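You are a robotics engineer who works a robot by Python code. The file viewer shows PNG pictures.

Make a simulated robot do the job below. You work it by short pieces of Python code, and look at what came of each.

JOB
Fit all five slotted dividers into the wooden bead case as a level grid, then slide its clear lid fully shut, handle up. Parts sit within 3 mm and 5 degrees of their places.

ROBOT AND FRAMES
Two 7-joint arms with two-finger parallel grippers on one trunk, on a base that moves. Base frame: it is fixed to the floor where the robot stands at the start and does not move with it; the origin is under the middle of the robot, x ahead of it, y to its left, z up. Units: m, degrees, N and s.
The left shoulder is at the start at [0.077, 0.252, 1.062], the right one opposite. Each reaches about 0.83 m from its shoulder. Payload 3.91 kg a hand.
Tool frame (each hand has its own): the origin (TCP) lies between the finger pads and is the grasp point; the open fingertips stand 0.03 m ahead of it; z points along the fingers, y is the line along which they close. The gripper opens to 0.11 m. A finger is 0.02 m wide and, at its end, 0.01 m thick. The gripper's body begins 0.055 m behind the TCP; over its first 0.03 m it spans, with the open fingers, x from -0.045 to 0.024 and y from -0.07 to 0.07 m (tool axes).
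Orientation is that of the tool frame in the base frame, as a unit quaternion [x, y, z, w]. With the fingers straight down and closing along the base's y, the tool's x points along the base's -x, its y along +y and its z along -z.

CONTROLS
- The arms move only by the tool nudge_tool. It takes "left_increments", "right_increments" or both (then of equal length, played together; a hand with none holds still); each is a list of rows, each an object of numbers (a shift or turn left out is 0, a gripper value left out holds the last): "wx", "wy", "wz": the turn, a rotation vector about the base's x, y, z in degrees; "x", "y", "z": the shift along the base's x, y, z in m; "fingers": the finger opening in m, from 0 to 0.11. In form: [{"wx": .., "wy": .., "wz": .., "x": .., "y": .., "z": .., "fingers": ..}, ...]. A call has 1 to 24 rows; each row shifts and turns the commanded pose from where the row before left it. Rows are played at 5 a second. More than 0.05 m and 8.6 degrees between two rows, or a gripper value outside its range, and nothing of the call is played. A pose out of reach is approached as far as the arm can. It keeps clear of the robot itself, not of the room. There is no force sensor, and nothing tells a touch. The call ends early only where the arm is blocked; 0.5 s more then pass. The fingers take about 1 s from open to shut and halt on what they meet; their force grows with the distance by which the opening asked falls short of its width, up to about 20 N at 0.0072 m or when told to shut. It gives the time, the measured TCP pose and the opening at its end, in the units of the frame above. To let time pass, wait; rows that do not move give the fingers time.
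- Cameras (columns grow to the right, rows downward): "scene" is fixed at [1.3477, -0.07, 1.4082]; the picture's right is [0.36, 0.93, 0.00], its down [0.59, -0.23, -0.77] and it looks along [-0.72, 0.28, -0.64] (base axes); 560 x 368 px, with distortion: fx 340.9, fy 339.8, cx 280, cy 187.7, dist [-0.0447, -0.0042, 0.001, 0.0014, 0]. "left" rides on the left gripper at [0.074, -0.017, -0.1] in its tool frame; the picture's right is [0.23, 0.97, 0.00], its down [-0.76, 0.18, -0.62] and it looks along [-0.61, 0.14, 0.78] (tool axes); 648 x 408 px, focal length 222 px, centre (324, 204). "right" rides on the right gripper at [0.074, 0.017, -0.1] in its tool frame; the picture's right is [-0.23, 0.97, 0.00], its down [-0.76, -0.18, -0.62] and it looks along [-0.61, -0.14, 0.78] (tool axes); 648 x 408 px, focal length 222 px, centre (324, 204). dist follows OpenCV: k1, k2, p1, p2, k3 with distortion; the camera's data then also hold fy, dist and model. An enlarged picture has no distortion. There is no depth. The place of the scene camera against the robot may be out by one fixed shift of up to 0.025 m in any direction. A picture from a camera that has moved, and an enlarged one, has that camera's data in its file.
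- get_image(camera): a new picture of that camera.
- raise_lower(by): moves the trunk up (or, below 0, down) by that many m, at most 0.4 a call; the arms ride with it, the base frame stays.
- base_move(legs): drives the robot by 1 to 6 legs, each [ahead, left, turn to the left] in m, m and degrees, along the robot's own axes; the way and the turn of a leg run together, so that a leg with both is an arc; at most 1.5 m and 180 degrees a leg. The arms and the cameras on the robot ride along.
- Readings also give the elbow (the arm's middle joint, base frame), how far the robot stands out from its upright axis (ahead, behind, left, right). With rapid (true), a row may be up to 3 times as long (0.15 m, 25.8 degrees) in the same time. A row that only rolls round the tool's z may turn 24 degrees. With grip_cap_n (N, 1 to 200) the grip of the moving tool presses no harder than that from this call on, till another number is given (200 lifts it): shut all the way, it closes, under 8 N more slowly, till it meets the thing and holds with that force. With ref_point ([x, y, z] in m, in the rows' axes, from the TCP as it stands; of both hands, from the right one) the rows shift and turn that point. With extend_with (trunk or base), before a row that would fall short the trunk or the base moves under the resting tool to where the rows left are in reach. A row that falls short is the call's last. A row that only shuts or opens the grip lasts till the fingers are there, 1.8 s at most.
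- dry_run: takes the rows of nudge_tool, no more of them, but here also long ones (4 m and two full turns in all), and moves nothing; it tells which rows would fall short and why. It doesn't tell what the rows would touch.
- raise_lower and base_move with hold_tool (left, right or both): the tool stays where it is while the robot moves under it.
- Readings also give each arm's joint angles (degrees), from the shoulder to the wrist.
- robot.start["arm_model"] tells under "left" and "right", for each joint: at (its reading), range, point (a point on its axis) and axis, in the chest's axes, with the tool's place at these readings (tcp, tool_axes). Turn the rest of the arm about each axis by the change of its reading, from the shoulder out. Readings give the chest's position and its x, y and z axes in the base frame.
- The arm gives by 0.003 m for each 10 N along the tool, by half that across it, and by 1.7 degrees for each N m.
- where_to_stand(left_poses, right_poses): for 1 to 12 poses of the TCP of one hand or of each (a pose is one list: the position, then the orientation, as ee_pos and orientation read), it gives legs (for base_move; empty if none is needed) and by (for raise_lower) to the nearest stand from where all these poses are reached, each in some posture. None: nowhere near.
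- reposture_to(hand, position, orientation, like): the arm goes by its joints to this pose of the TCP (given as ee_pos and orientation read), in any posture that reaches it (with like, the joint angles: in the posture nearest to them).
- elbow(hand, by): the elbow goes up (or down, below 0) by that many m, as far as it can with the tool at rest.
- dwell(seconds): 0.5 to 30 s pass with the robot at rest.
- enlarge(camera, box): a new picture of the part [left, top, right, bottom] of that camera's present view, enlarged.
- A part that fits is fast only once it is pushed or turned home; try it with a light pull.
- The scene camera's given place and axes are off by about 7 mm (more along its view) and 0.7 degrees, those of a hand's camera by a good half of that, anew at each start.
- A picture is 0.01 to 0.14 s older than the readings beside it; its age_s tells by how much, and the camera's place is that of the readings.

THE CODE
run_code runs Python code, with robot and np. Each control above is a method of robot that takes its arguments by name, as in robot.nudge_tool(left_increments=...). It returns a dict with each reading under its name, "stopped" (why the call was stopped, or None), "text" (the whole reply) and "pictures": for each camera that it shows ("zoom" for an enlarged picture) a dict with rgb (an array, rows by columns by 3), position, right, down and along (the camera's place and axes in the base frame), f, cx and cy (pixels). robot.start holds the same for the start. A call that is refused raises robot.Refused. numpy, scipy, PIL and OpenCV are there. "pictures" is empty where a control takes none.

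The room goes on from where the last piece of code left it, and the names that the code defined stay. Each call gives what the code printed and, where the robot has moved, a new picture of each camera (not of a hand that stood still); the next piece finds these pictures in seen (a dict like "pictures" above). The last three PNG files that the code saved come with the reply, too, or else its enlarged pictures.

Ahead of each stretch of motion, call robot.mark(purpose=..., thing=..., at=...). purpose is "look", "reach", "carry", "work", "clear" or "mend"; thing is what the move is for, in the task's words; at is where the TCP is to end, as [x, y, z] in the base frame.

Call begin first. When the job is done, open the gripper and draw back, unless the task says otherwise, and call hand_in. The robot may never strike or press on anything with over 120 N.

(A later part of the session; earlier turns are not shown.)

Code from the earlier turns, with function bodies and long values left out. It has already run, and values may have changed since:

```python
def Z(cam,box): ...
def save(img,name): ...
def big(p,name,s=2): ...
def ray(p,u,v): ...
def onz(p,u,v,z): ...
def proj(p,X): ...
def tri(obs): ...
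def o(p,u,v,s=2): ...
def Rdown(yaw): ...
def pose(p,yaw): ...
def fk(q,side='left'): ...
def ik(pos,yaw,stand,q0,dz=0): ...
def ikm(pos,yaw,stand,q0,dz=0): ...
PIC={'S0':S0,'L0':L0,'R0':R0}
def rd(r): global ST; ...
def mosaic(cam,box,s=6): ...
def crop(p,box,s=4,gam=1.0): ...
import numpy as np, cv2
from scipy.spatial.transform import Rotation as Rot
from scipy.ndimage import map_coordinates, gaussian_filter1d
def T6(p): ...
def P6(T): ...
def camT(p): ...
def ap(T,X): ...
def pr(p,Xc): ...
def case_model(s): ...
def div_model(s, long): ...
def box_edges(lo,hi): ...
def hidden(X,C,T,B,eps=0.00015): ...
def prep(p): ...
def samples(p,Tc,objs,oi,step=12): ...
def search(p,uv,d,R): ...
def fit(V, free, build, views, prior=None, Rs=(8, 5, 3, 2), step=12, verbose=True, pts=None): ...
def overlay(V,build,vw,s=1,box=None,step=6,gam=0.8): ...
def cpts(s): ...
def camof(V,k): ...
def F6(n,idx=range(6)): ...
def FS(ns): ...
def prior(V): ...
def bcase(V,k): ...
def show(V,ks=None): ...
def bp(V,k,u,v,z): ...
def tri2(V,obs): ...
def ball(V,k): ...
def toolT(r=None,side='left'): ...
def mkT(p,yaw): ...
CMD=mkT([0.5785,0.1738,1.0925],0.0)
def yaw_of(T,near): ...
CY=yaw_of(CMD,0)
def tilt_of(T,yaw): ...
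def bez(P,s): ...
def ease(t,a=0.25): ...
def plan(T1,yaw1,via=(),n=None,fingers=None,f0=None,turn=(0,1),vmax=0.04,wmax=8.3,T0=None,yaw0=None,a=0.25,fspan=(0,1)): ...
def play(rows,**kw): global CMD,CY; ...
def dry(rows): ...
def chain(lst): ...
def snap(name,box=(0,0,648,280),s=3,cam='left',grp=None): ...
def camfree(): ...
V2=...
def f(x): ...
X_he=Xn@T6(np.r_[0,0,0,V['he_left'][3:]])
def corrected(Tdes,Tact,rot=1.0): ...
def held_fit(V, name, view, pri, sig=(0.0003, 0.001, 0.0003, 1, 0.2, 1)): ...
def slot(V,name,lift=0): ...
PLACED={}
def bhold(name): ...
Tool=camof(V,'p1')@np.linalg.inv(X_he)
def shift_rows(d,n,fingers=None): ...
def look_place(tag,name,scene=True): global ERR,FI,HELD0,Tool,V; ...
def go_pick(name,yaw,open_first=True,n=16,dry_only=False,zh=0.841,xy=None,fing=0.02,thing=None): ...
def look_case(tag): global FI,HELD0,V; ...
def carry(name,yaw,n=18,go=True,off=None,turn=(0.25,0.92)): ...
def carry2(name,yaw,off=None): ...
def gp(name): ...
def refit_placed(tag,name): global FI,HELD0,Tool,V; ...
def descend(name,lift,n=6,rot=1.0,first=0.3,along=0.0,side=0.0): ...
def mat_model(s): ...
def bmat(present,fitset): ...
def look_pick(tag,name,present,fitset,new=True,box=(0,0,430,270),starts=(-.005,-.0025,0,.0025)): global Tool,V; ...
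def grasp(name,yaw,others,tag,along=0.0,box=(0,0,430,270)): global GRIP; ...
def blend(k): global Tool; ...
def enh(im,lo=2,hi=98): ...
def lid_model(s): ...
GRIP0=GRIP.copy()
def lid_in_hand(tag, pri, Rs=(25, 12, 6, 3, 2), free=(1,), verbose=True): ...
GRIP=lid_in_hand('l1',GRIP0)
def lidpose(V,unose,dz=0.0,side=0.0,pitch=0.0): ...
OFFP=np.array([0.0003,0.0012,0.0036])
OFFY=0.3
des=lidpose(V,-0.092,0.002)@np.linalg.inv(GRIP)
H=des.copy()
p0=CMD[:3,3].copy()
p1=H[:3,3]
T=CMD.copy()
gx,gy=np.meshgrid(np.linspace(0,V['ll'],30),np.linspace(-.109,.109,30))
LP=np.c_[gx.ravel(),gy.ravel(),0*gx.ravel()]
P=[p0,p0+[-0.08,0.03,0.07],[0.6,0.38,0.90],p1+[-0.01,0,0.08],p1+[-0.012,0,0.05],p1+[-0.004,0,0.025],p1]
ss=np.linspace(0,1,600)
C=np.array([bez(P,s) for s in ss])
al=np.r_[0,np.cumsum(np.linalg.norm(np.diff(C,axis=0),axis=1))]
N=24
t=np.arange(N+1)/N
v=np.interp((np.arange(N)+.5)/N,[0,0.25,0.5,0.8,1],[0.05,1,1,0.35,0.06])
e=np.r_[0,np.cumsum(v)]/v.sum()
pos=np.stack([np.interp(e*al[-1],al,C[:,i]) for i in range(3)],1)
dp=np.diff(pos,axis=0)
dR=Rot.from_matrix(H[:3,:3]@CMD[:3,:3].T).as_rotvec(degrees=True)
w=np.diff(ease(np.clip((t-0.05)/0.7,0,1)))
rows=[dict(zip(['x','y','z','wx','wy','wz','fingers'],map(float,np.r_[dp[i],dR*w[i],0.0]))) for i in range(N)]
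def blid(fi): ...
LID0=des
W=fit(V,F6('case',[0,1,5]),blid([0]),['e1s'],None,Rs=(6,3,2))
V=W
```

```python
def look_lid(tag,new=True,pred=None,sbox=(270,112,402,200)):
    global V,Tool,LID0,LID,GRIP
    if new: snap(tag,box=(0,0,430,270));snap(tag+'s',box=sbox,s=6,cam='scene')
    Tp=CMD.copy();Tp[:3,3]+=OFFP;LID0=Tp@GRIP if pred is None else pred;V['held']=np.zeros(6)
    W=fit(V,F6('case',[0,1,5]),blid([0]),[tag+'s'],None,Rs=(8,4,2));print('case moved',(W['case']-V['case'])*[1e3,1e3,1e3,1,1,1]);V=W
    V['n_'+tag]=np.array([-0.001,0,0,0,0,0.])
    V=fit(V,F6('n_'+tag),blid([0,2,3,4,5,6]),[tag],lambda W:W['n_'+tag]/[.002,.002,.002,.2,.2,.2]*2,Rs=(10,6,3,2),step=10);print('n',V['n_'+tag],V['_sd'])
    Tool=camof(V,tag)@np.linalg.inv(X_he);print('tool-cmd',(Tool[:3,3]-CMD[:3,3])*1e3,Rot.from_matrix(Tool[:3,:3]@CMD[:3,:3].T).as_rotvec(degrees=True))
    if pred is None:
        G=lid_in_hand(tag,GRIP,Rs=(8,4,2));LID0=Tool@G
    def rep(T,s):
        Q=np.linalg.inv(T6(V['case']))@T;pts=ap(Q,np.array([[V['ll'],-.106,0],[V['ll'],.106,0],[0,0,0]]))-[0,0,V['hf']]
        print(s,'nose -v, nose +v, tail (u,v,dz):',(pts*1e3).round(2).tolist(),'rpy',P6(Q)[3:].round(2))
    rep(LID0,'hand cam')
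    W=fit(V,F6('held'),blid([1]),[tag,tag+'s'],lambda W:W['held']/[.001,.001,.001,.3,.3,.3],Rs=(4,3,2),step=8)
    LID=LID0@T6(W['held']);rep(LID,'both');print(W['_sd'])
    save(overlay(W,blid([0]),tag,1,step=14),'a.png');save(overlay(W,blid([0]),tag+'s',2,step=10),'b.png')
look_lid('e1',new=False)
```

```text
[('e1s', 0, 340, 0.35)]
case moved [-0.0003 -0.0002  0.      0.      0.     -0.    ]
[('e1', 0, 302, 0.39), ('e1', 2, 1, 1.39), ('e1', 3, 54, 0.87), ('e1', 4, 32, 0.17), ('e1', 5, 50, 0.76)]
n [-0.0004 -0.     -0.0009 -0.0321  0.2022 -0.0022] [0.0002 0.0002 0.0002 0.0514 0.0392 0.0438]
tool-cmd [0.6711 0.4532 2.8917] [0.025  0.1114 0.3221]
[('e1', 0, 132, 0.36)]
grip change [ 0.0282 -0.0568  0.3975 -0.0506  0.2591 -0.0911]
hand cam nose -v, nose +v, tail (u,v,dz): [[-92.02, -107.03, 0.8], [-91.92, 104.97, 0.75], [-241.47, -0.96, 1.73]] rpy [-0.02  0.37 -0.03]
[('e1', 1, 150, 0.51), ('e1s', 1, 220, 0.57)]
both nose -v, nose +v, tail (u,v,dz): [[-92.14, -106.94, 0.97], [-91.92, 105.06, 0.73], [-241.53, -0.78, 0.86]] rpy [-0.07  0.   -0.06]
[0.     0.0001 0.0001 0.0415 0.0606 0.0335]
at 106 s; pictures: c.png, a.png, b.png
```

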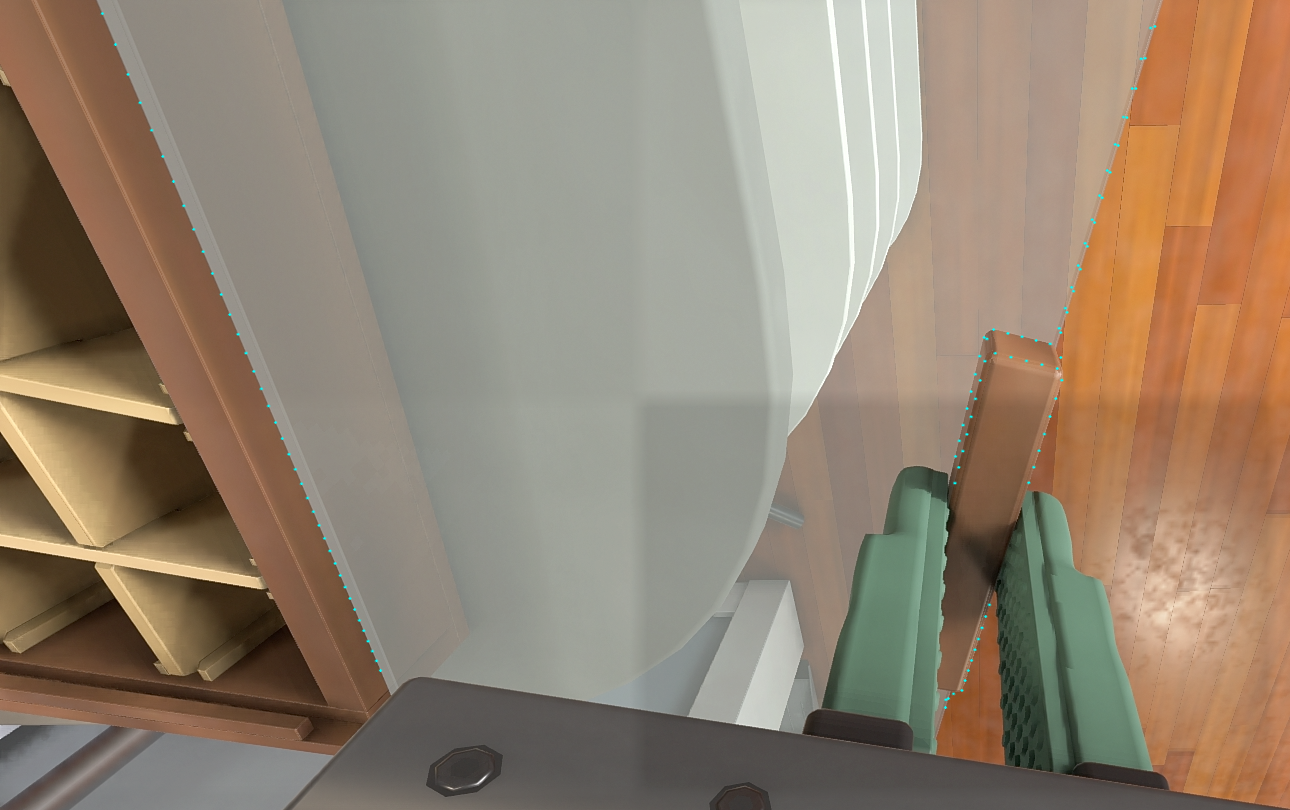

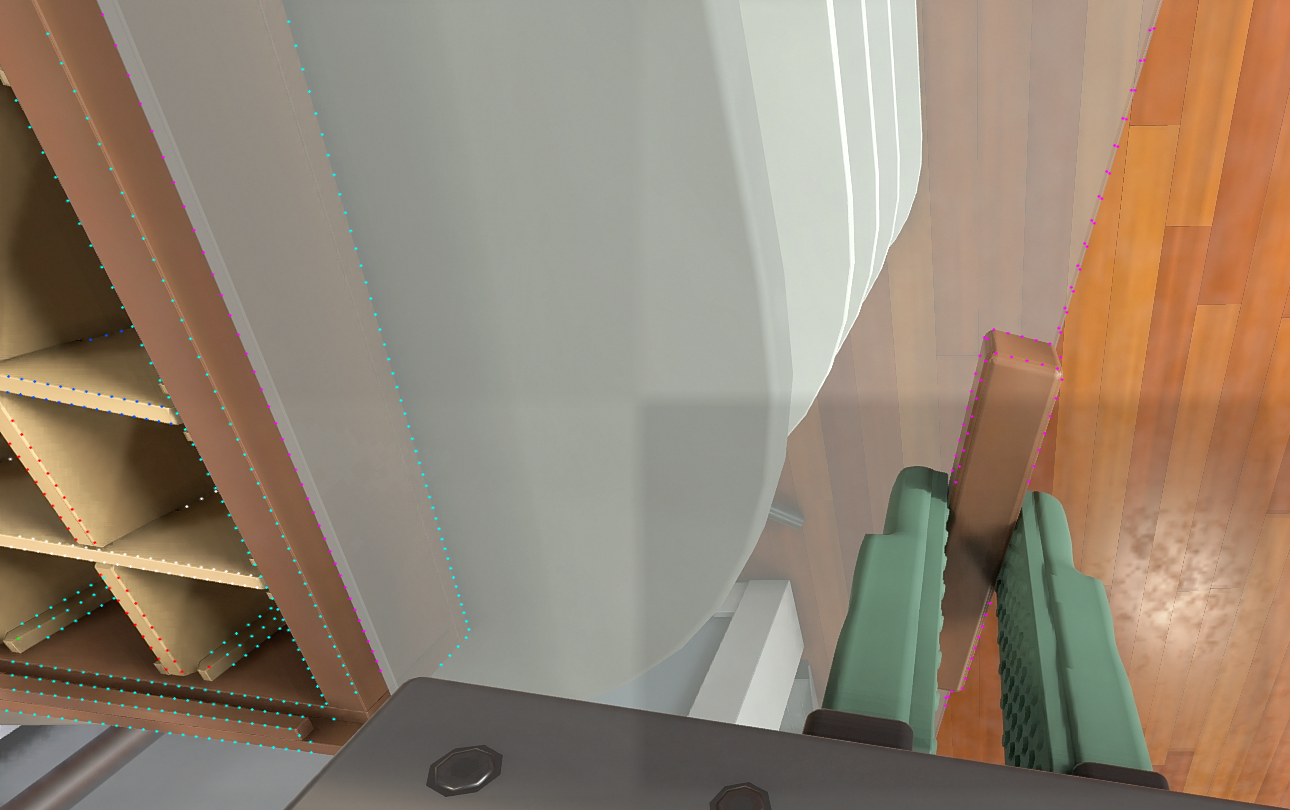

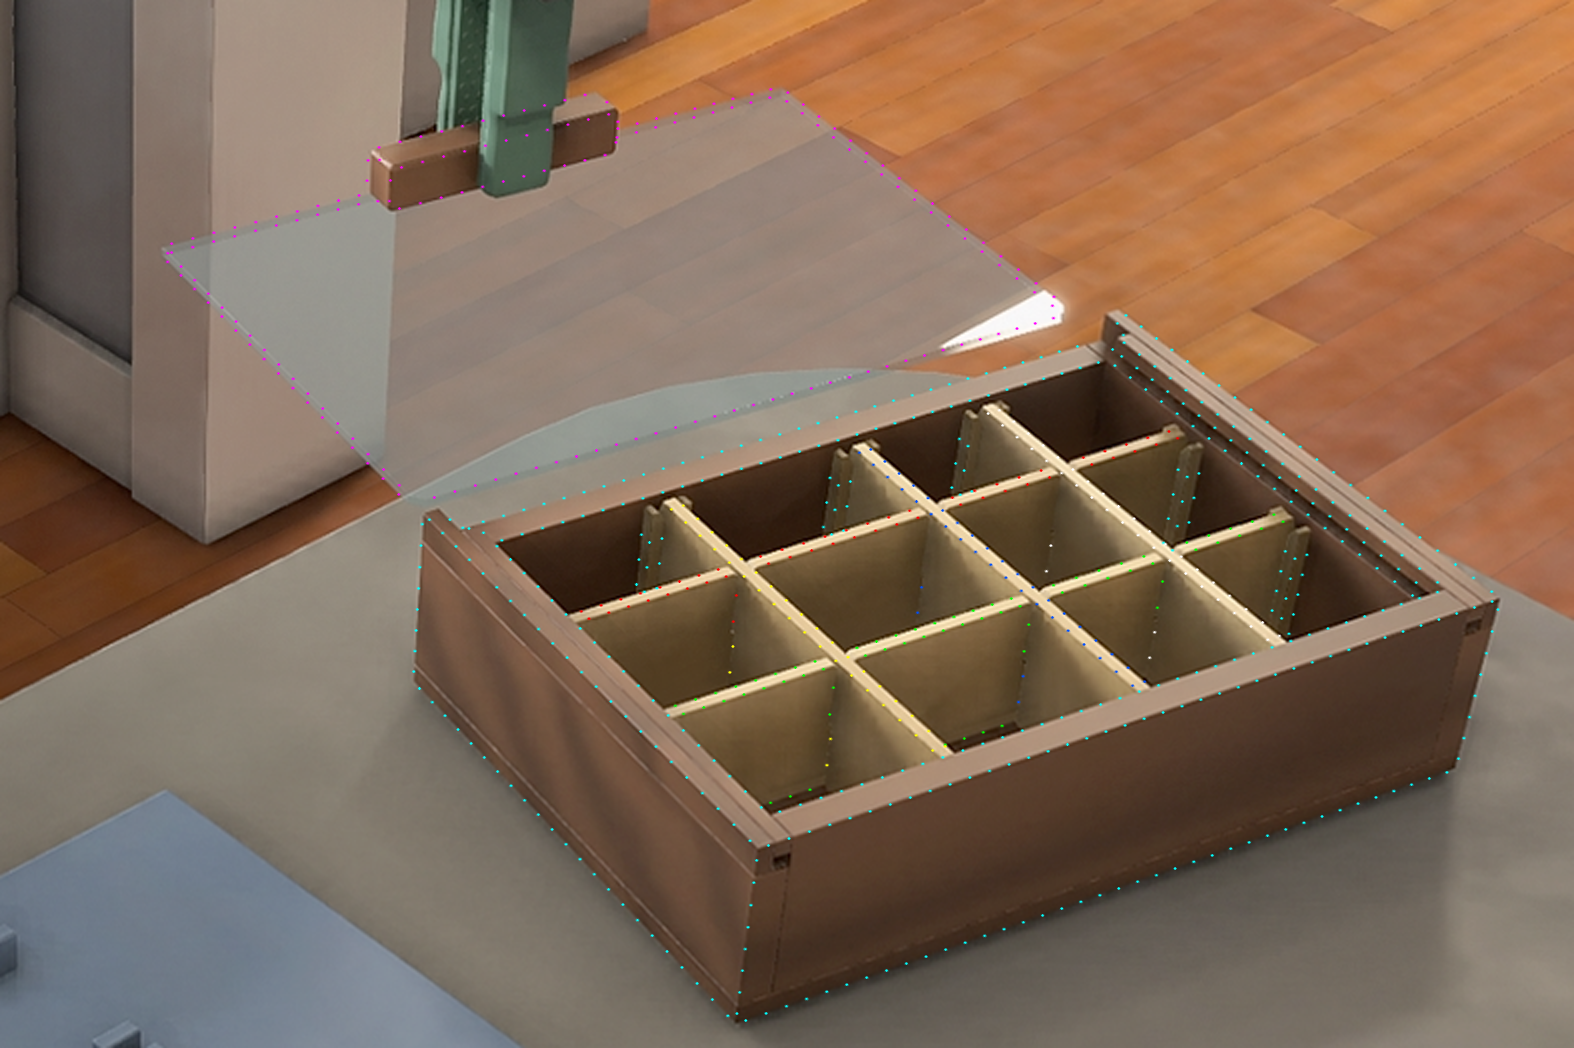

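```python
GRIP=np.linalg.inv(Tool)@LID
def lid_rows(unose,dz,n,rot=0.7,side=0.0,pitch=0.0,lead=0.35,fingers=0.0):
    des=lidpose(V,unose,dz,side,pitch)@np.linalg.inv(GRIP);G=corrected(des,Tool,rot)
    u=T6(V['case'])[:3,0];d=G[:3,3]-CMD[:3,3];lat=d-u*(d@u)
    print('along',round(1e3*(d@u),1),'lat',(lat*1e3).round(2),'rot',Rot.from_matrix(G[:3,:3]@CMD[:3,:3].T).as_rotvec(degrees=True).round(2))
    p=CMD[:3,3]
    return plan(G,CY,via=[p+lat+u*(d@u)*0.15,p+lat+u*(d@u)*0.6],turn=(0,lead),n=n,fingers=fingers)
robot.mark(purpose='work',thing='clear lid, slid into its grooves',at=[0.556,0.448,0.829])
r=play(lid_rows(-0.0735,0.0013,5))
look_lid('e2')
```

```text
along 18.5 lat [-0.07  0.75  0.44] rot [0.05 0.   0.04]
stopped None t 107.4 L [0.4103 0.4342 0.83  ] [ 0.741 -0.672  0.002  0.   ] 0.0135 q [-43.0, 36.5, 79.6, 129.2, -99.9, 96.0, -98.3] el [0.119, 0.3355, 0.9909]
cmd [0.4103 0.4342 0.831 ] 95.39 meas-cmd mm [-0. -0. -1.] deg [0.05 0.04 0.2 ]
[('e2s', 0, 335, 0.36)]
case moved [-0.0053  0.0041  0.      0.      0.      0.0094]
[('e2', 0, 301, 0.31), ('e2', 2, 24, 0.66), ('e2', 3, 87, 0.8), ('e2', 4, 48, 0.25), ('e2', 5, 75, 0.71), ('e2', 6, 13, 0.52)]
n [-0.0015 -0.0013  0.0013 -0.0986  0.0446 -0.0582] [0.0001 0.0002 0.0001 0.0426 0.0339 0.0369]
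tool-cmd [0.7177 1.0709 2.3764] [ 0.0554 -0.0067  0.2153]
[('e2', 0, 132, 0.42)]
grip change [ 0.0466 -0.0644  0.3674  0.0401  0.1535  0.0129]
hand cam nose -v, nose +v, tail (u,v,dz): [[-73.53, -105.72, 1.0], [-73.07, 106.28, 1.14], [-222.8, 0.6, 1.16]] rpy [ 0.04  0.03 -0.12]
[('e2', 1, 150, 0.49), ('e2s', 1, 220, 0.88)]
both nose -v, nose +v, tail (u,v,dz): [[-73.52, -105.83, 1.08], [-73.03, 106.17, 1.03], [-222.77, 0.52, 1.34]] rpy [-0.01  0.11 -0.13]
[0.     0.0001 0.0001 0.0432 0.0588 0.0337]
at 107 s; pictures: scene, left, c.png, a.png, b.png
```

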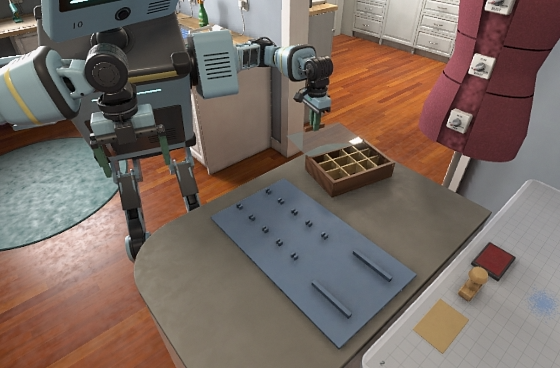

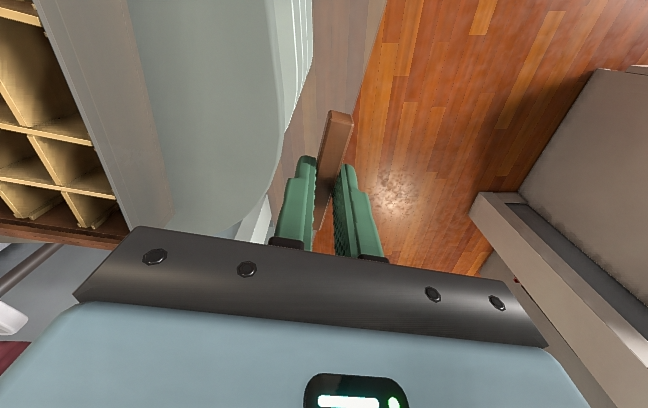

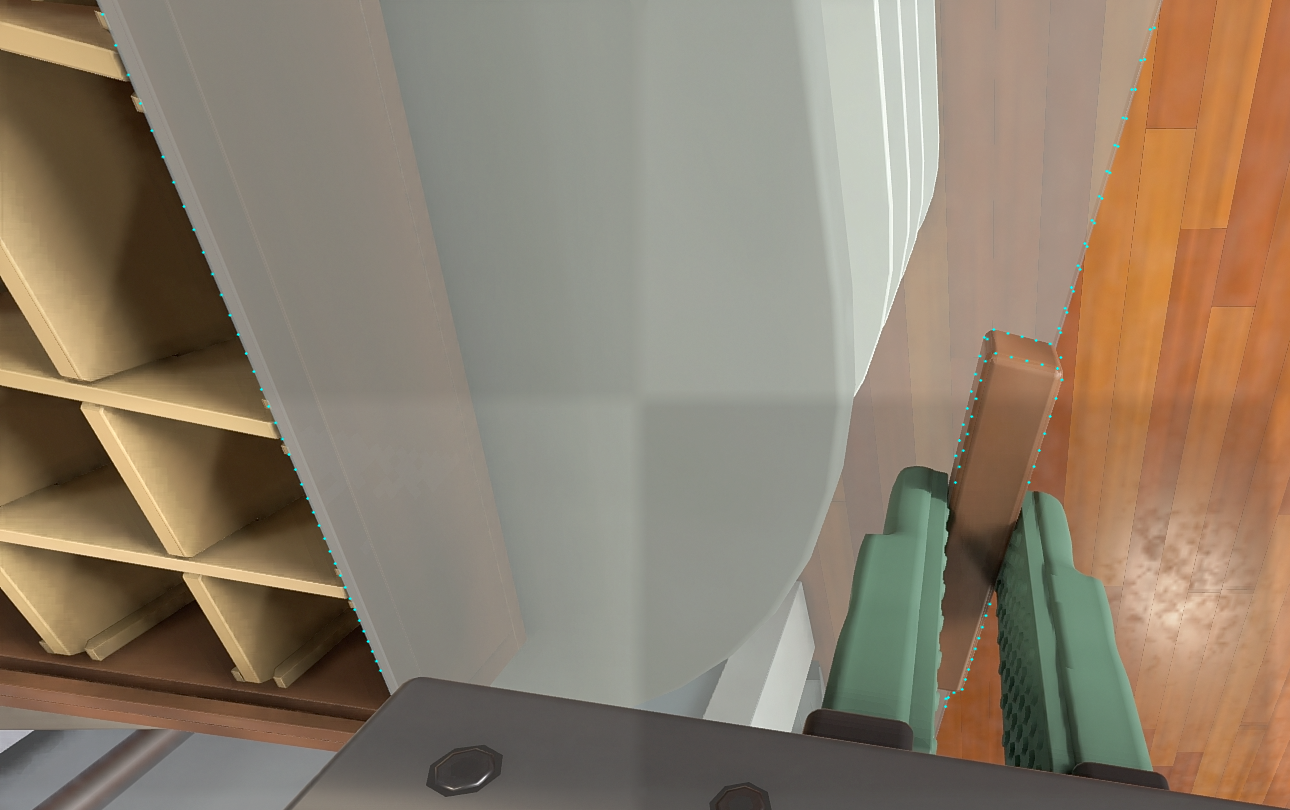

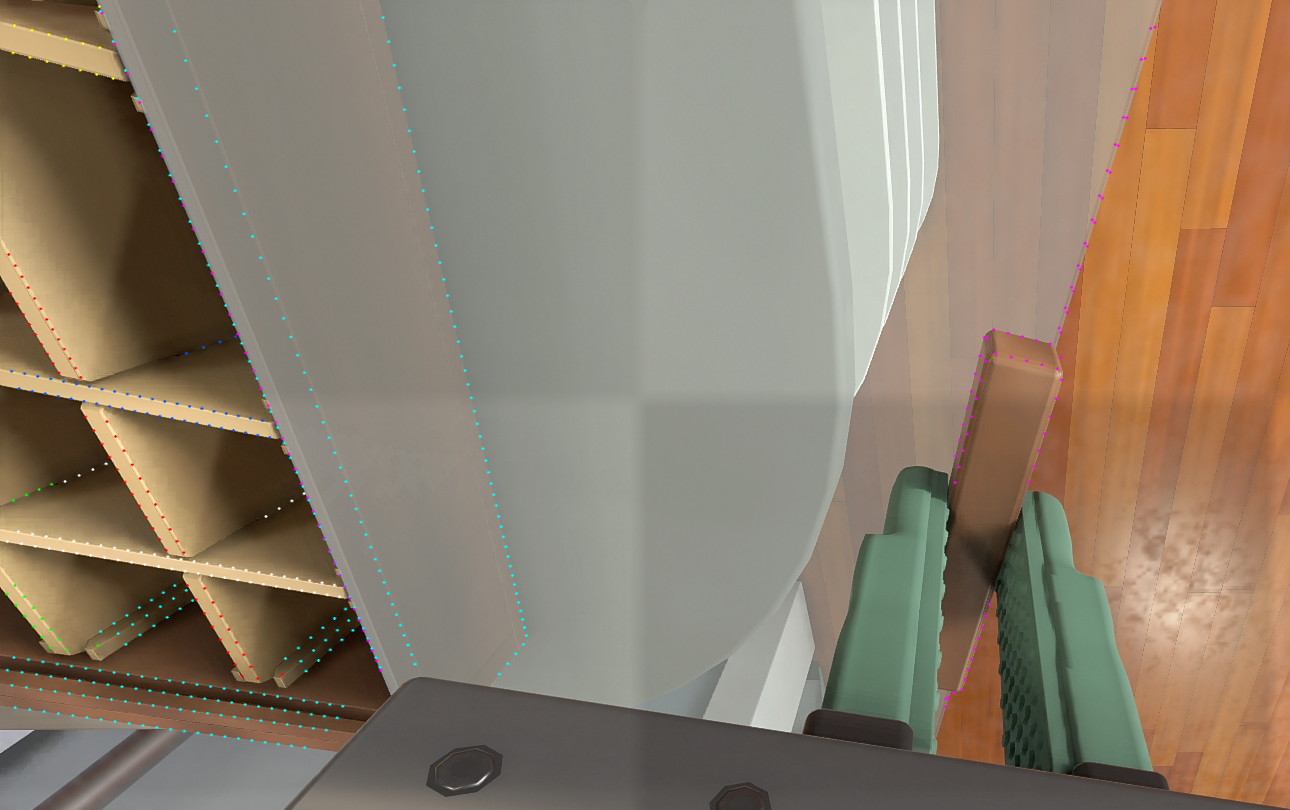

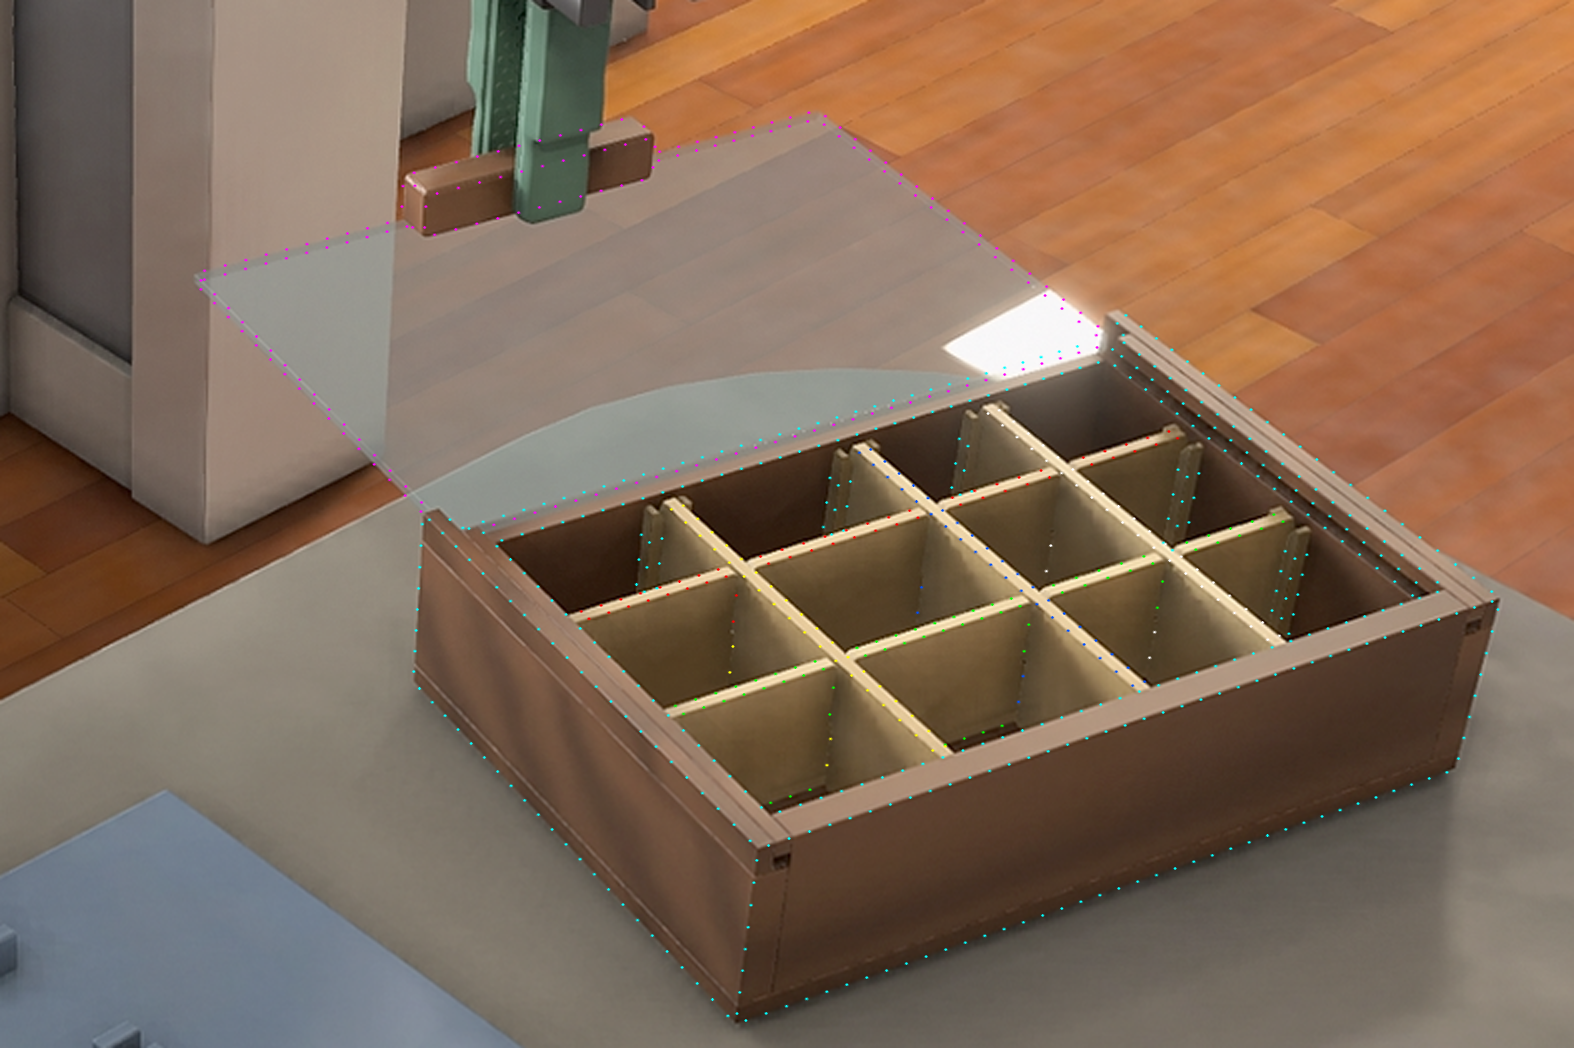

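```python
OFFP=np.array([0.0007,0.001,0.0026])
r=play(lid_rows(-0.048,0.0001,7,rot=0.6))
look_lid('e3')
```

```text
along 25.4 lat [ 0.06 -0.64 -0.68] rot [-0.01  0.07  0.08]
stopped None t 109.0 L [0.4341 0.4351 0.8304] [ 0.741 -0.672  0.002  0.   ] 0.0135 q [-42.1, 41.0, 78.2, 127.9, -99.9, 95.9, -94.9] el [0.1389, 0.3507, 0.9946]
cmd [0.4357 0.4361 0.8303] 95.47 meas-cmd mm [-1.6 -1.   0.1] deg [ 0.06 -0.03  0.12]
[('e3s', 0, 183, 0.4)]
case moved [1.6926 0.0383 0.     0.     0.     0.0989]
[('e3', 0, 136, 0.34), ('e3', 2, 47, 0.69), ('e3', 3, 77, 0.73), ('e3', 4, 50, 0.26), ('e3', 5, 73, 0.57), ('e3', 6, 22, 0.18)]
n [-0.0011 -0.0002  0.0005 -0.0196  0.0066 -0.0905] [0.0003 0.0002 0.0002 0.0596 0.0679 0.0446]
tool-cmd [0.5692 0.988  2.9631] [-0.0096 -0.1705  0.0896]
[('e3', 0, 133, 0.41)]
grip change [ 0.0087 -0.0576  0.3489  0.0672 -0.1467  0.0932]
hand cam nose -v, nose +v, tail (u,v,dz): [[-50.03, -106.16, 1.94], [-49.35, 105.83, 1.89], [-199.18, 0.32, 0.99]] rpy [-0.01 -0.35 -0.18]
[('e3', 1, 148, 0.32), ('e3s', 1, 213, 0.54)]
both nose -v, nose +v, tail (u,v,dz): [[-49.85, -106.56, 1.74], [-49.24, 105.44, 1.7], [-199.04, -0.12, 2.73]] rpy [-0.01  0.38 -0.17]
[0.     0.0001 0.0001 0.0429 0.0523 0.0341]
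at 109 s; pictures: scene, left, c.png, a.png, b.png
```

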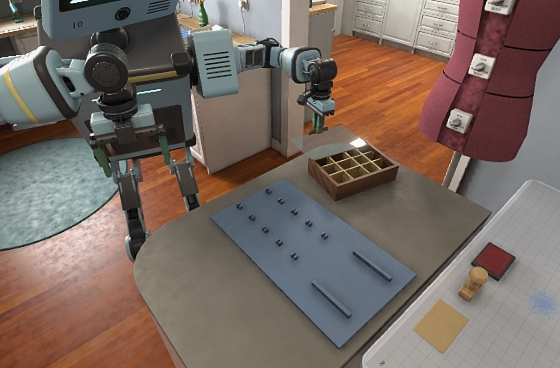

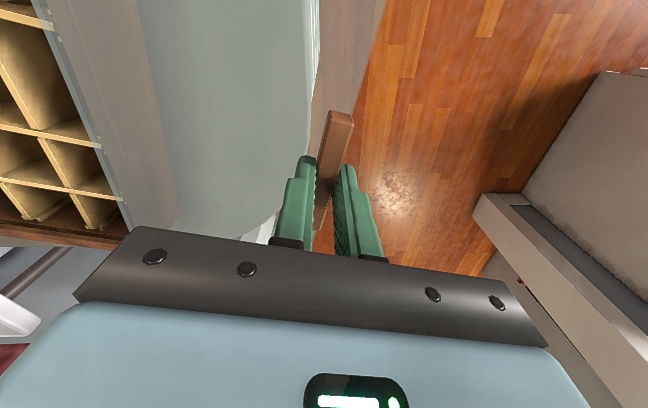

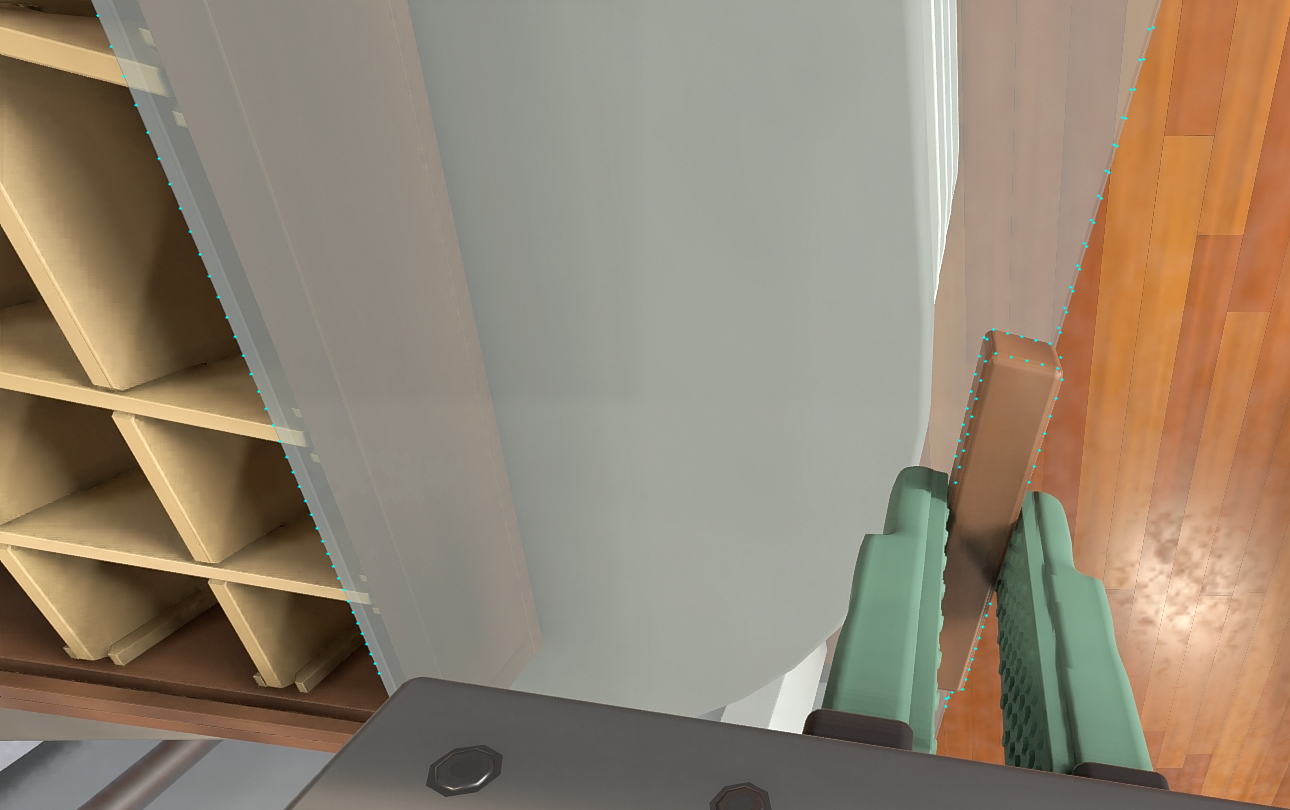

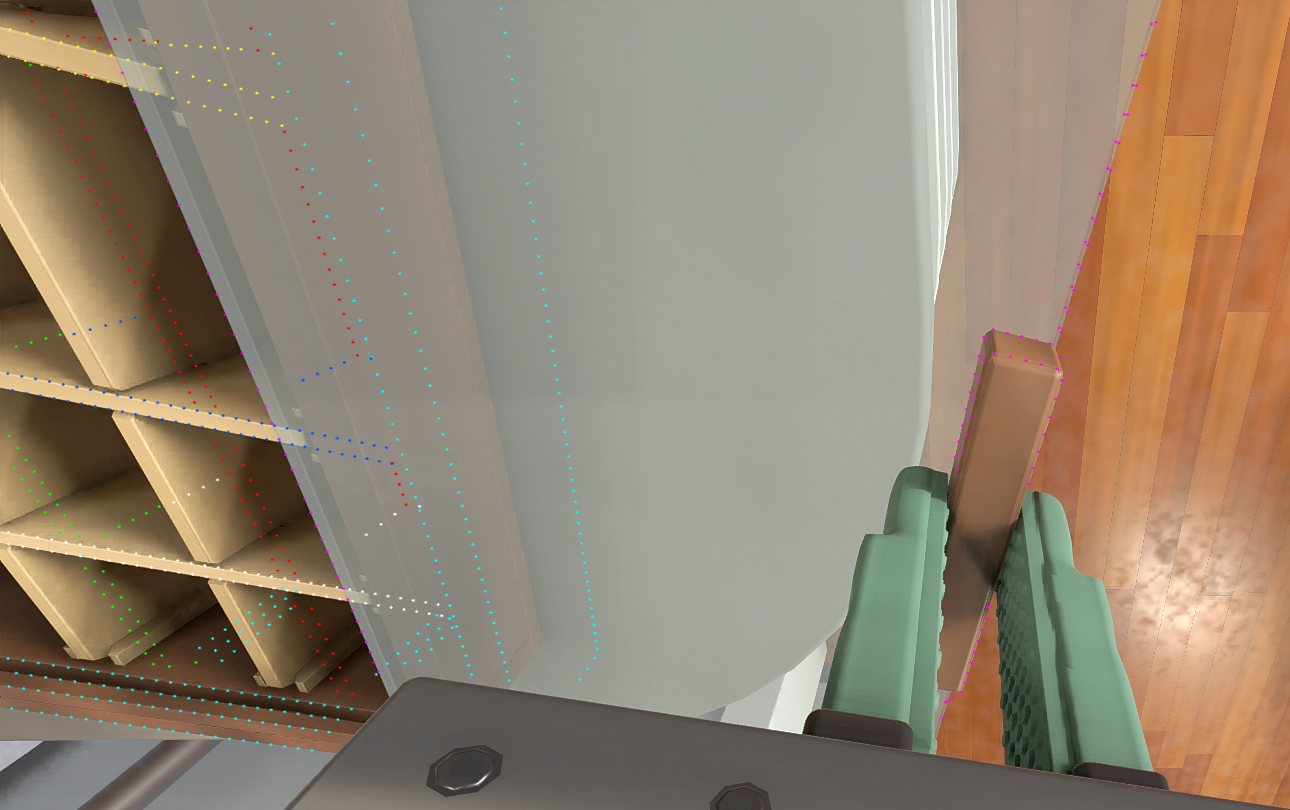

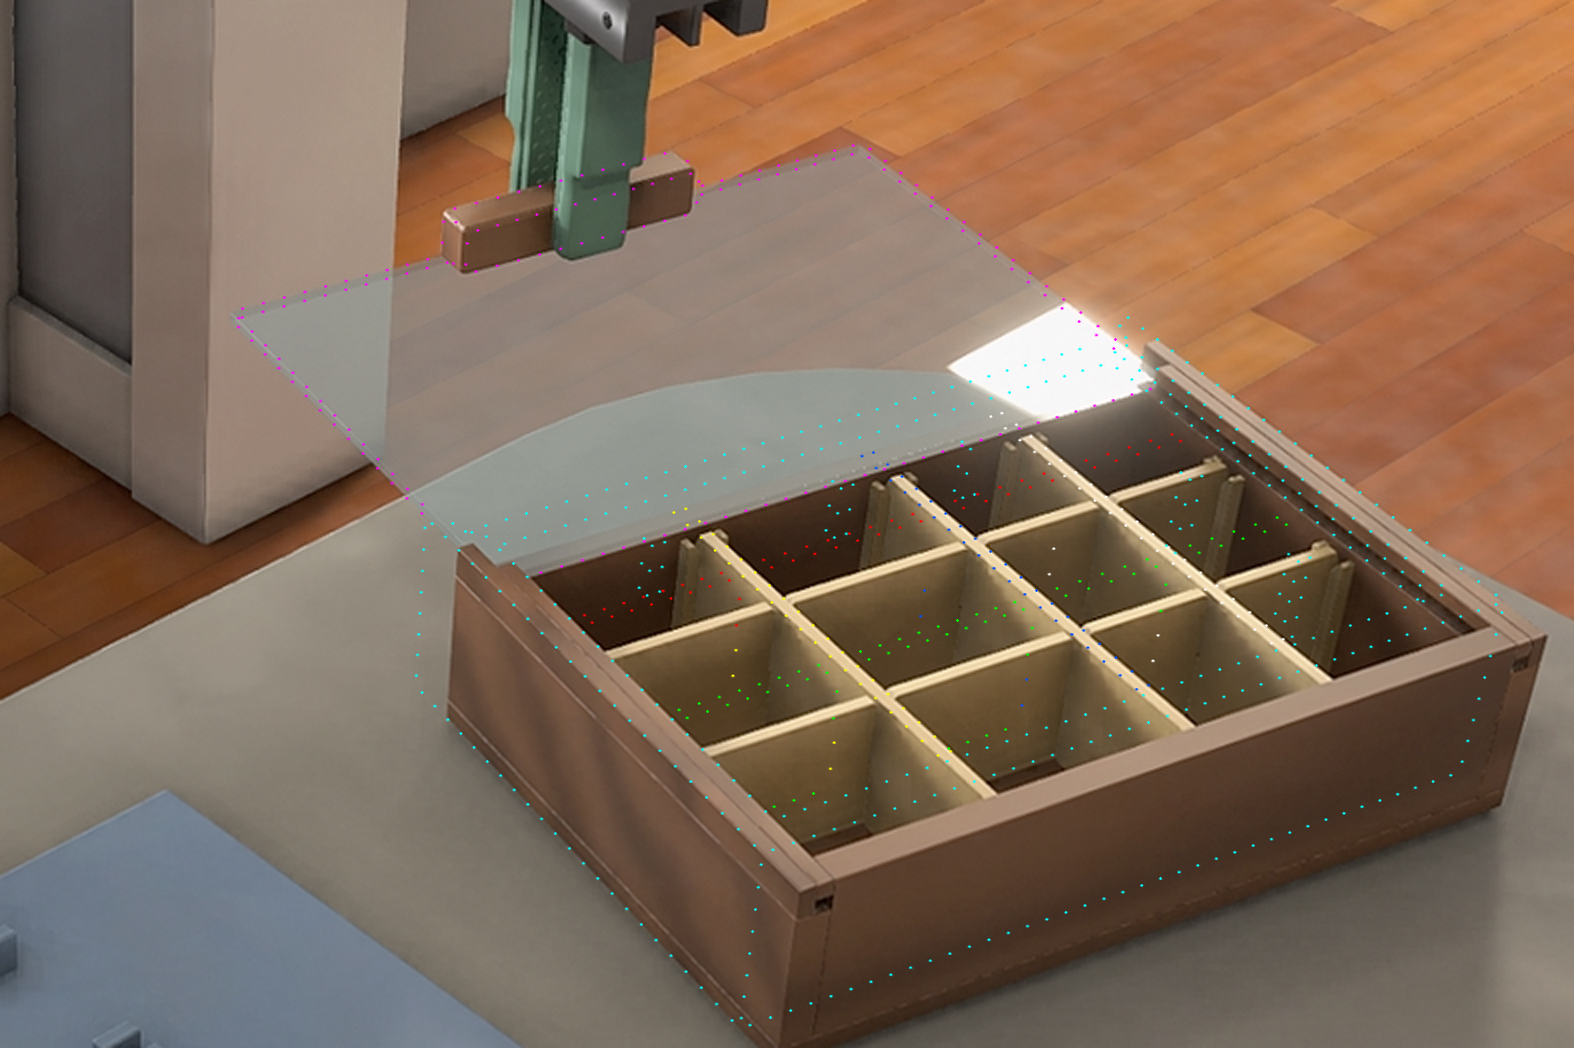

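```python
CASE_START=V2['case'].copy()
V['case']=P6(T6(V['case'])@T6([0.0185,0,0,0,0,0]))
look_lid('e3',new=False)
print('case displacement',np.linalg.norm(V['case'][:2]-CASE_START[:2]))
z1=Z('scene',[300,150,324,166]);z2=Z('scene',[355,135,379,151])
save(np.vstack([np.hstack([enh(z1['rgb']),enh(z2['rgb'])])]),'c.png');print(z1['f'],z1['rgb'].shape)
```

```text
[('e3s', 0, 332, 0.32)]
case moved [-2.1297 -0.2168  0.      0.      0.     -0.1037]
[('e3', 0, 290, 0.36), ('e3', 2, 34, 0.76), ('e3', 3, 105, 0.82), ('e3', 4, 54, 0.21), ('e3', 5, 77, 0.77), ('e3', 6, 28, 0.31)]
n [ 0.0003  0.      0.0004 -0.1066  0.1558 -0.0552] [0.0002 0.0002 0.0002 0.0434 0.0429 0.0354]
tool-cmd [-1.147   0.7112  3.3101] [ 0.0283 -0.011   0.1545]
[('e3', 0, 133, 0.41)]
grip change [ 0.0087 -0.0576  0.3489  0.0672 -0.1467  0.0932]
hand cam nose -v, nose +v, tail (u,v,dz): [[-67.9, -106.19, 1.8], [-67.84, 105.81, 1.94], [-217.37, -0.15, 1.36]] rpy [ 0.04 -0.2  -0.02]
[('e3', 1, 148, 0.5), ('e3s', 1, 222, 0.93)]
both nose -v, nose +v, tail (u,v,dz): [[-67.87, -106.39, 1.77], [-67.64, 105.61, 1.7], [-217.26, -0.23, 1.57]] rpy [-0.02 -0.06 -0.06]
[0.     0.0001 0.0001 0.0423 0.0559 0.0358]
case displacement 0.017526710303683156
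4979.1 (369, 560, 3)
at 109 s; pictures: a.png, b.png, c.png
```

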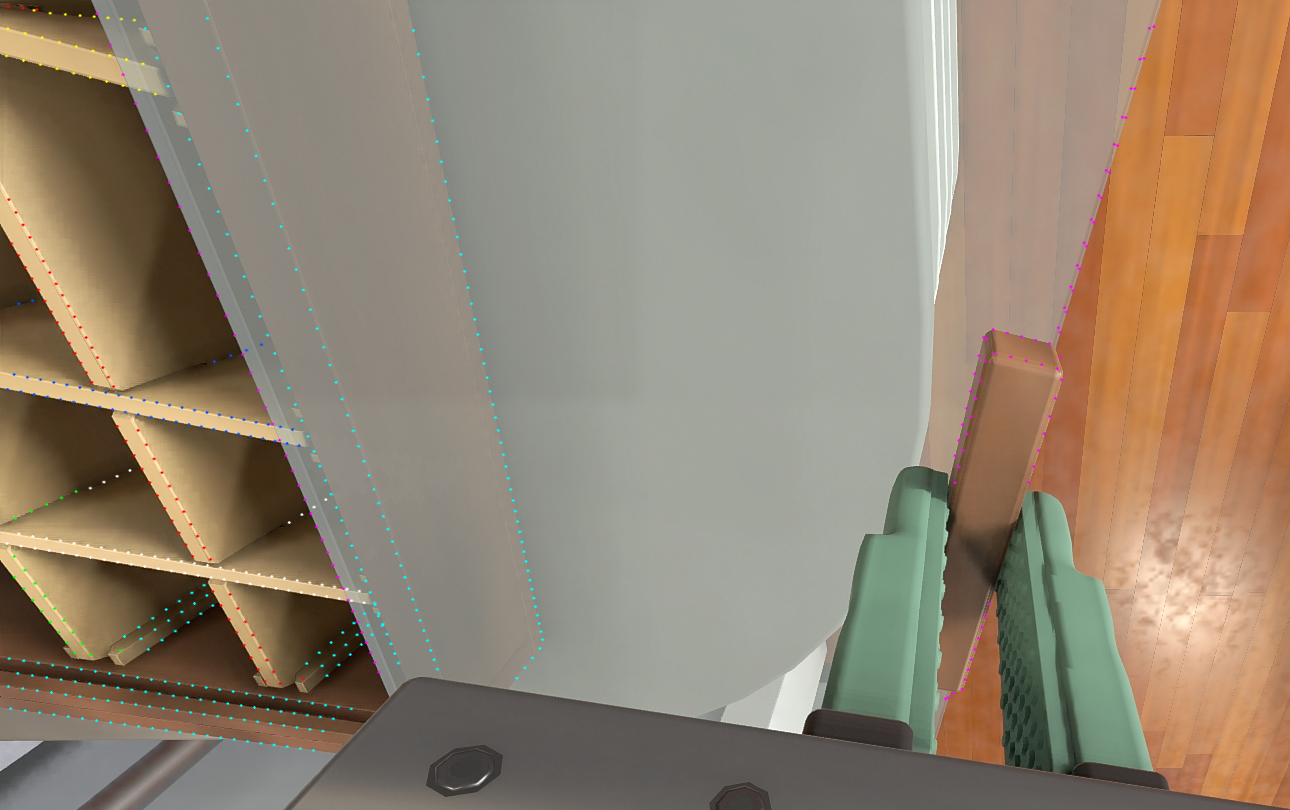

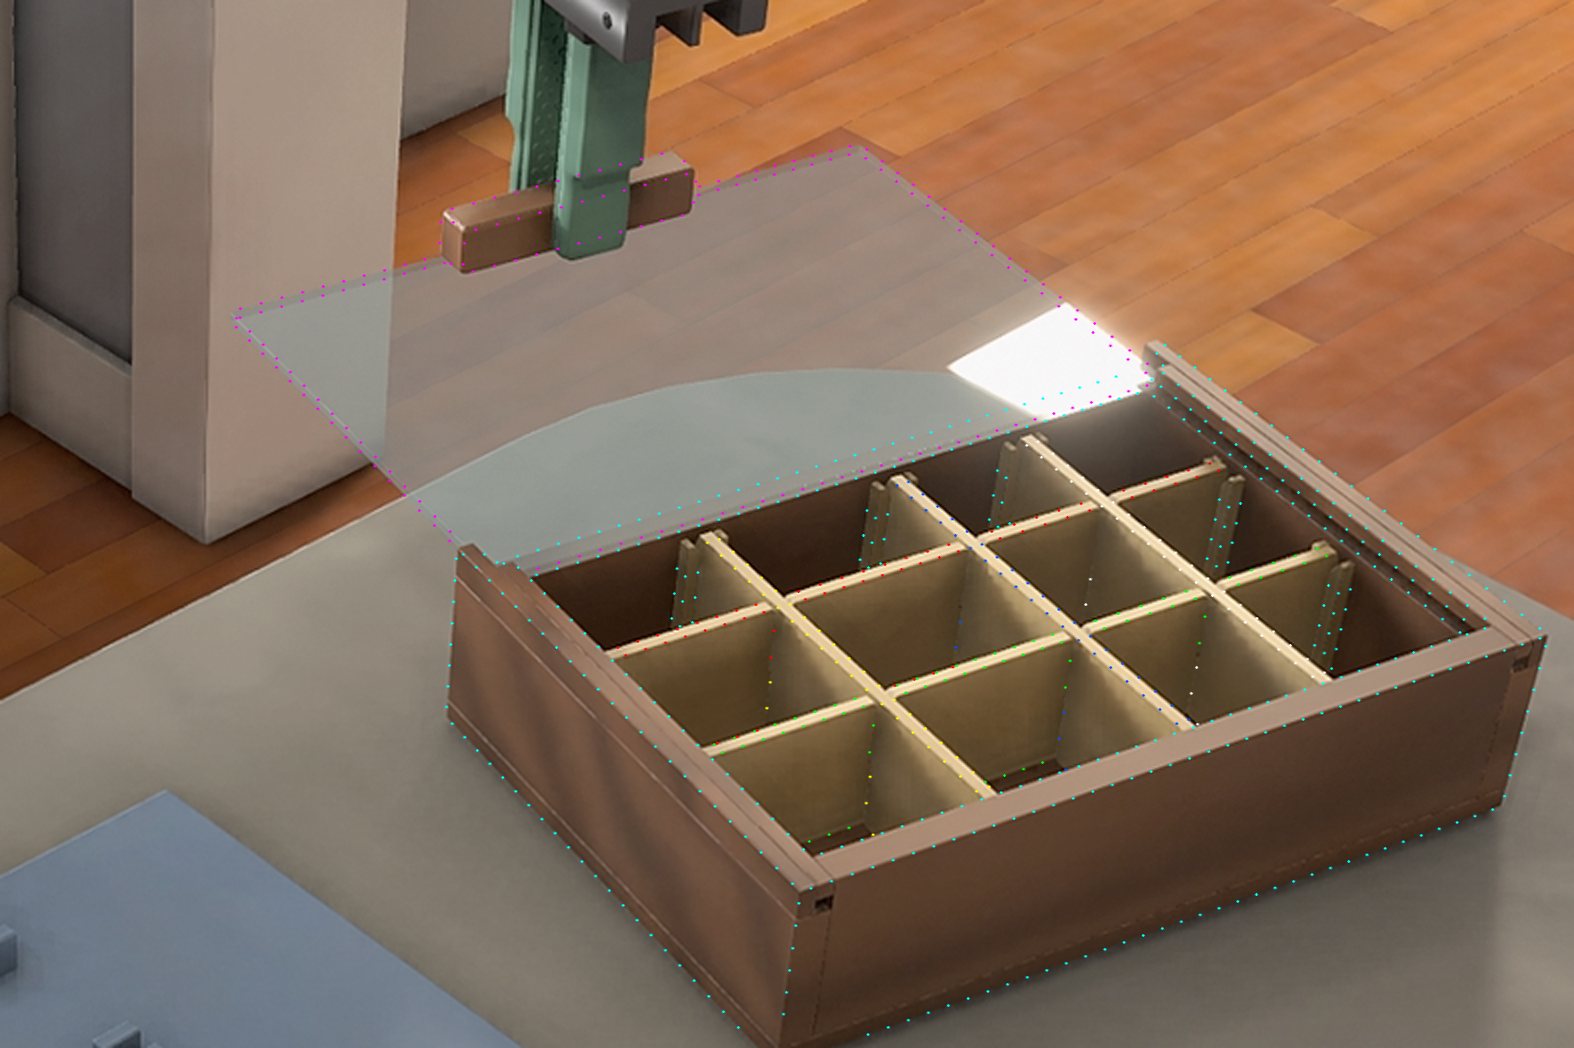

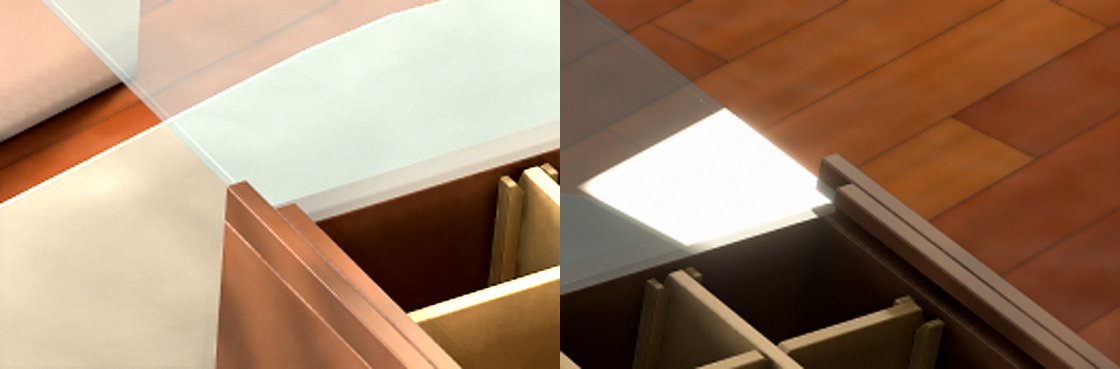

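```python
def profile(k,T,Pfun,ts,zs,Vv=None):
    p=PIC[k];Ci=np.linalg.inv(camof(Vv or V,k))@T;out=[]
    for z in zs:
        uv=pr(p,ap(Ci,np.array([Pfun(t,z) for t in ts])))
        out.append(np.mean([map_coordinates(p['rgb'][...,c].astype(float),[uv[:,1],uv[:,0]],order=1).mean() for c in range(3)]))
    return np.array(out)
zs=np.arange(-2,6.01,0.25)*1e-3
import matplotlib;matplotlib.use('Agg');import matplotlib.pyplot as plt
fig,ax=plt.subplots(2,1,figsize=(11,9))
for k,ts in [('g6',np.linspace(.045,.06,30)),('h6',np.linspace(.05,.09,30)),('h4',np.linspace(-.09,-.05,30)),('R1div',np.linspace(.05,.09,30)),('m1r',np.linspace(.05,.09,30)),('L1div',np.linspace(.05,.09,30))]:
    y=profile(k,T6(V['lid']),lambda t,z:[0,t,z],ts,zs);ax[0].plot(zs*1e3,y-y[0],label=k)
ax[0].legend();ax[0].grid()
zs=np.arange(44,58.01,0.2)*1e-3
for k,g,ts in [('e3',1,np.linspace(-.05,-.02,30)),('e2',1,np.linspace(-.05,-.02,30)),('e3s',1,np.linspace(-.05,.05,60))]:
    Vv=V;T=T6(V['case']) if k!='e2' else T6(V['case'])@T6([-.0178,0,0,0,0,0])
    y=profile(k,T,lambda t,z:[t,g*(V['b']-V['w']),z],ts,zs);ax[1].plot(zs*1e3,y,label=k)
y=profile('L1case',T6(CASE_START),lambda t,z:[t,(V['b']-V['w']),z],np.linspace(-.05,.05,60),zs);ax[1].plot(zs*1e3,y,label='L1case')
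ax[1].legend();ax[1].grid();plt.savefig('a.png')
```

```text
Traceback (most recent call last):
  File "code69", line 9, in <module>
    import matplotlib;matplotlib.use('Agg');import matplotlib.pyplot as plt
    ^^^^^^^^^^^^^^^^^
ModuleNotFoundError: No module named 'matplotlib'
at 109 s; pictures: none, as the robot has not moved
```

```python
def strip(k,T,Pfun,t0,t1,z0,z1,label):
    p=PIC[k];Ci=np.linalg.inv(camof(V,k))@T
    zs=np.arange(z1,z0,-0.00002);ts=np.linspace(t0,t1,40)
    X=np.array([[Pfun(t,z) for t in ts] for z in zs]);uv=pr(p,ap(Ci,X.reshape(-1,3)))
    im=np.stack([map_coordinates(p['rgb'][...,c].astype(float),[uv[:,1],uv[:,0]],order=1,mode='nearest').reshape(len(zs),-1).mean(1) for c in range(3)],-1)
    im=enh(np.repeat(im[:,None],170,1),0,100).copy()
    for z in np.arange(np.ceil(z0*1e3),z1*1e3):
        y=int((z1-z/1e3)/0.00002);cv2.line(im,(0,y),(25,y),(255,0,0),1);cv2.putText(im,str(int(z)),(28,y+4),0,0.45,(255,0,0),1)
    cv2.putText(im,label,(80,14),0,0.5,(0,0,255),1);return im
S=[strip(k,T6(V['lid']),lambda t,z:[0,t,z],a,b,-.003,.007,k) for k,a,b in [('g6',.045,.06),('h6',.05,.09),('h4',-.09,-.05),('R1div',.05,.09),('m1r',.05,.09),('L1div',.05,.09)]]
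save(np.hstack(S),'a.png')
f=lambda t,z:[t,V['b']-V['w'],z]
S=[strip('e3',T6(V['case']),f,-.05,-.02,.044,.058,'e3'),strip('e3s',T6(V['case']),f,-.05,.05,.044,.058,'e3s'),strip('L1case',T6(CASE_START),f,-.05,.05,.044,.058,'L1'),strip('S_case',T6(CASE_START),f,-.05,.05,.044,.058,'S'),
   strip('e3s',T6(V['case']),lambda t,z:[V['a'],t,z],-.109,-.106,.044,.058,'hole')]
save(np.hstack(S),'b.png')
```

```text
at 109 s; pictures: a.png, b.png
```

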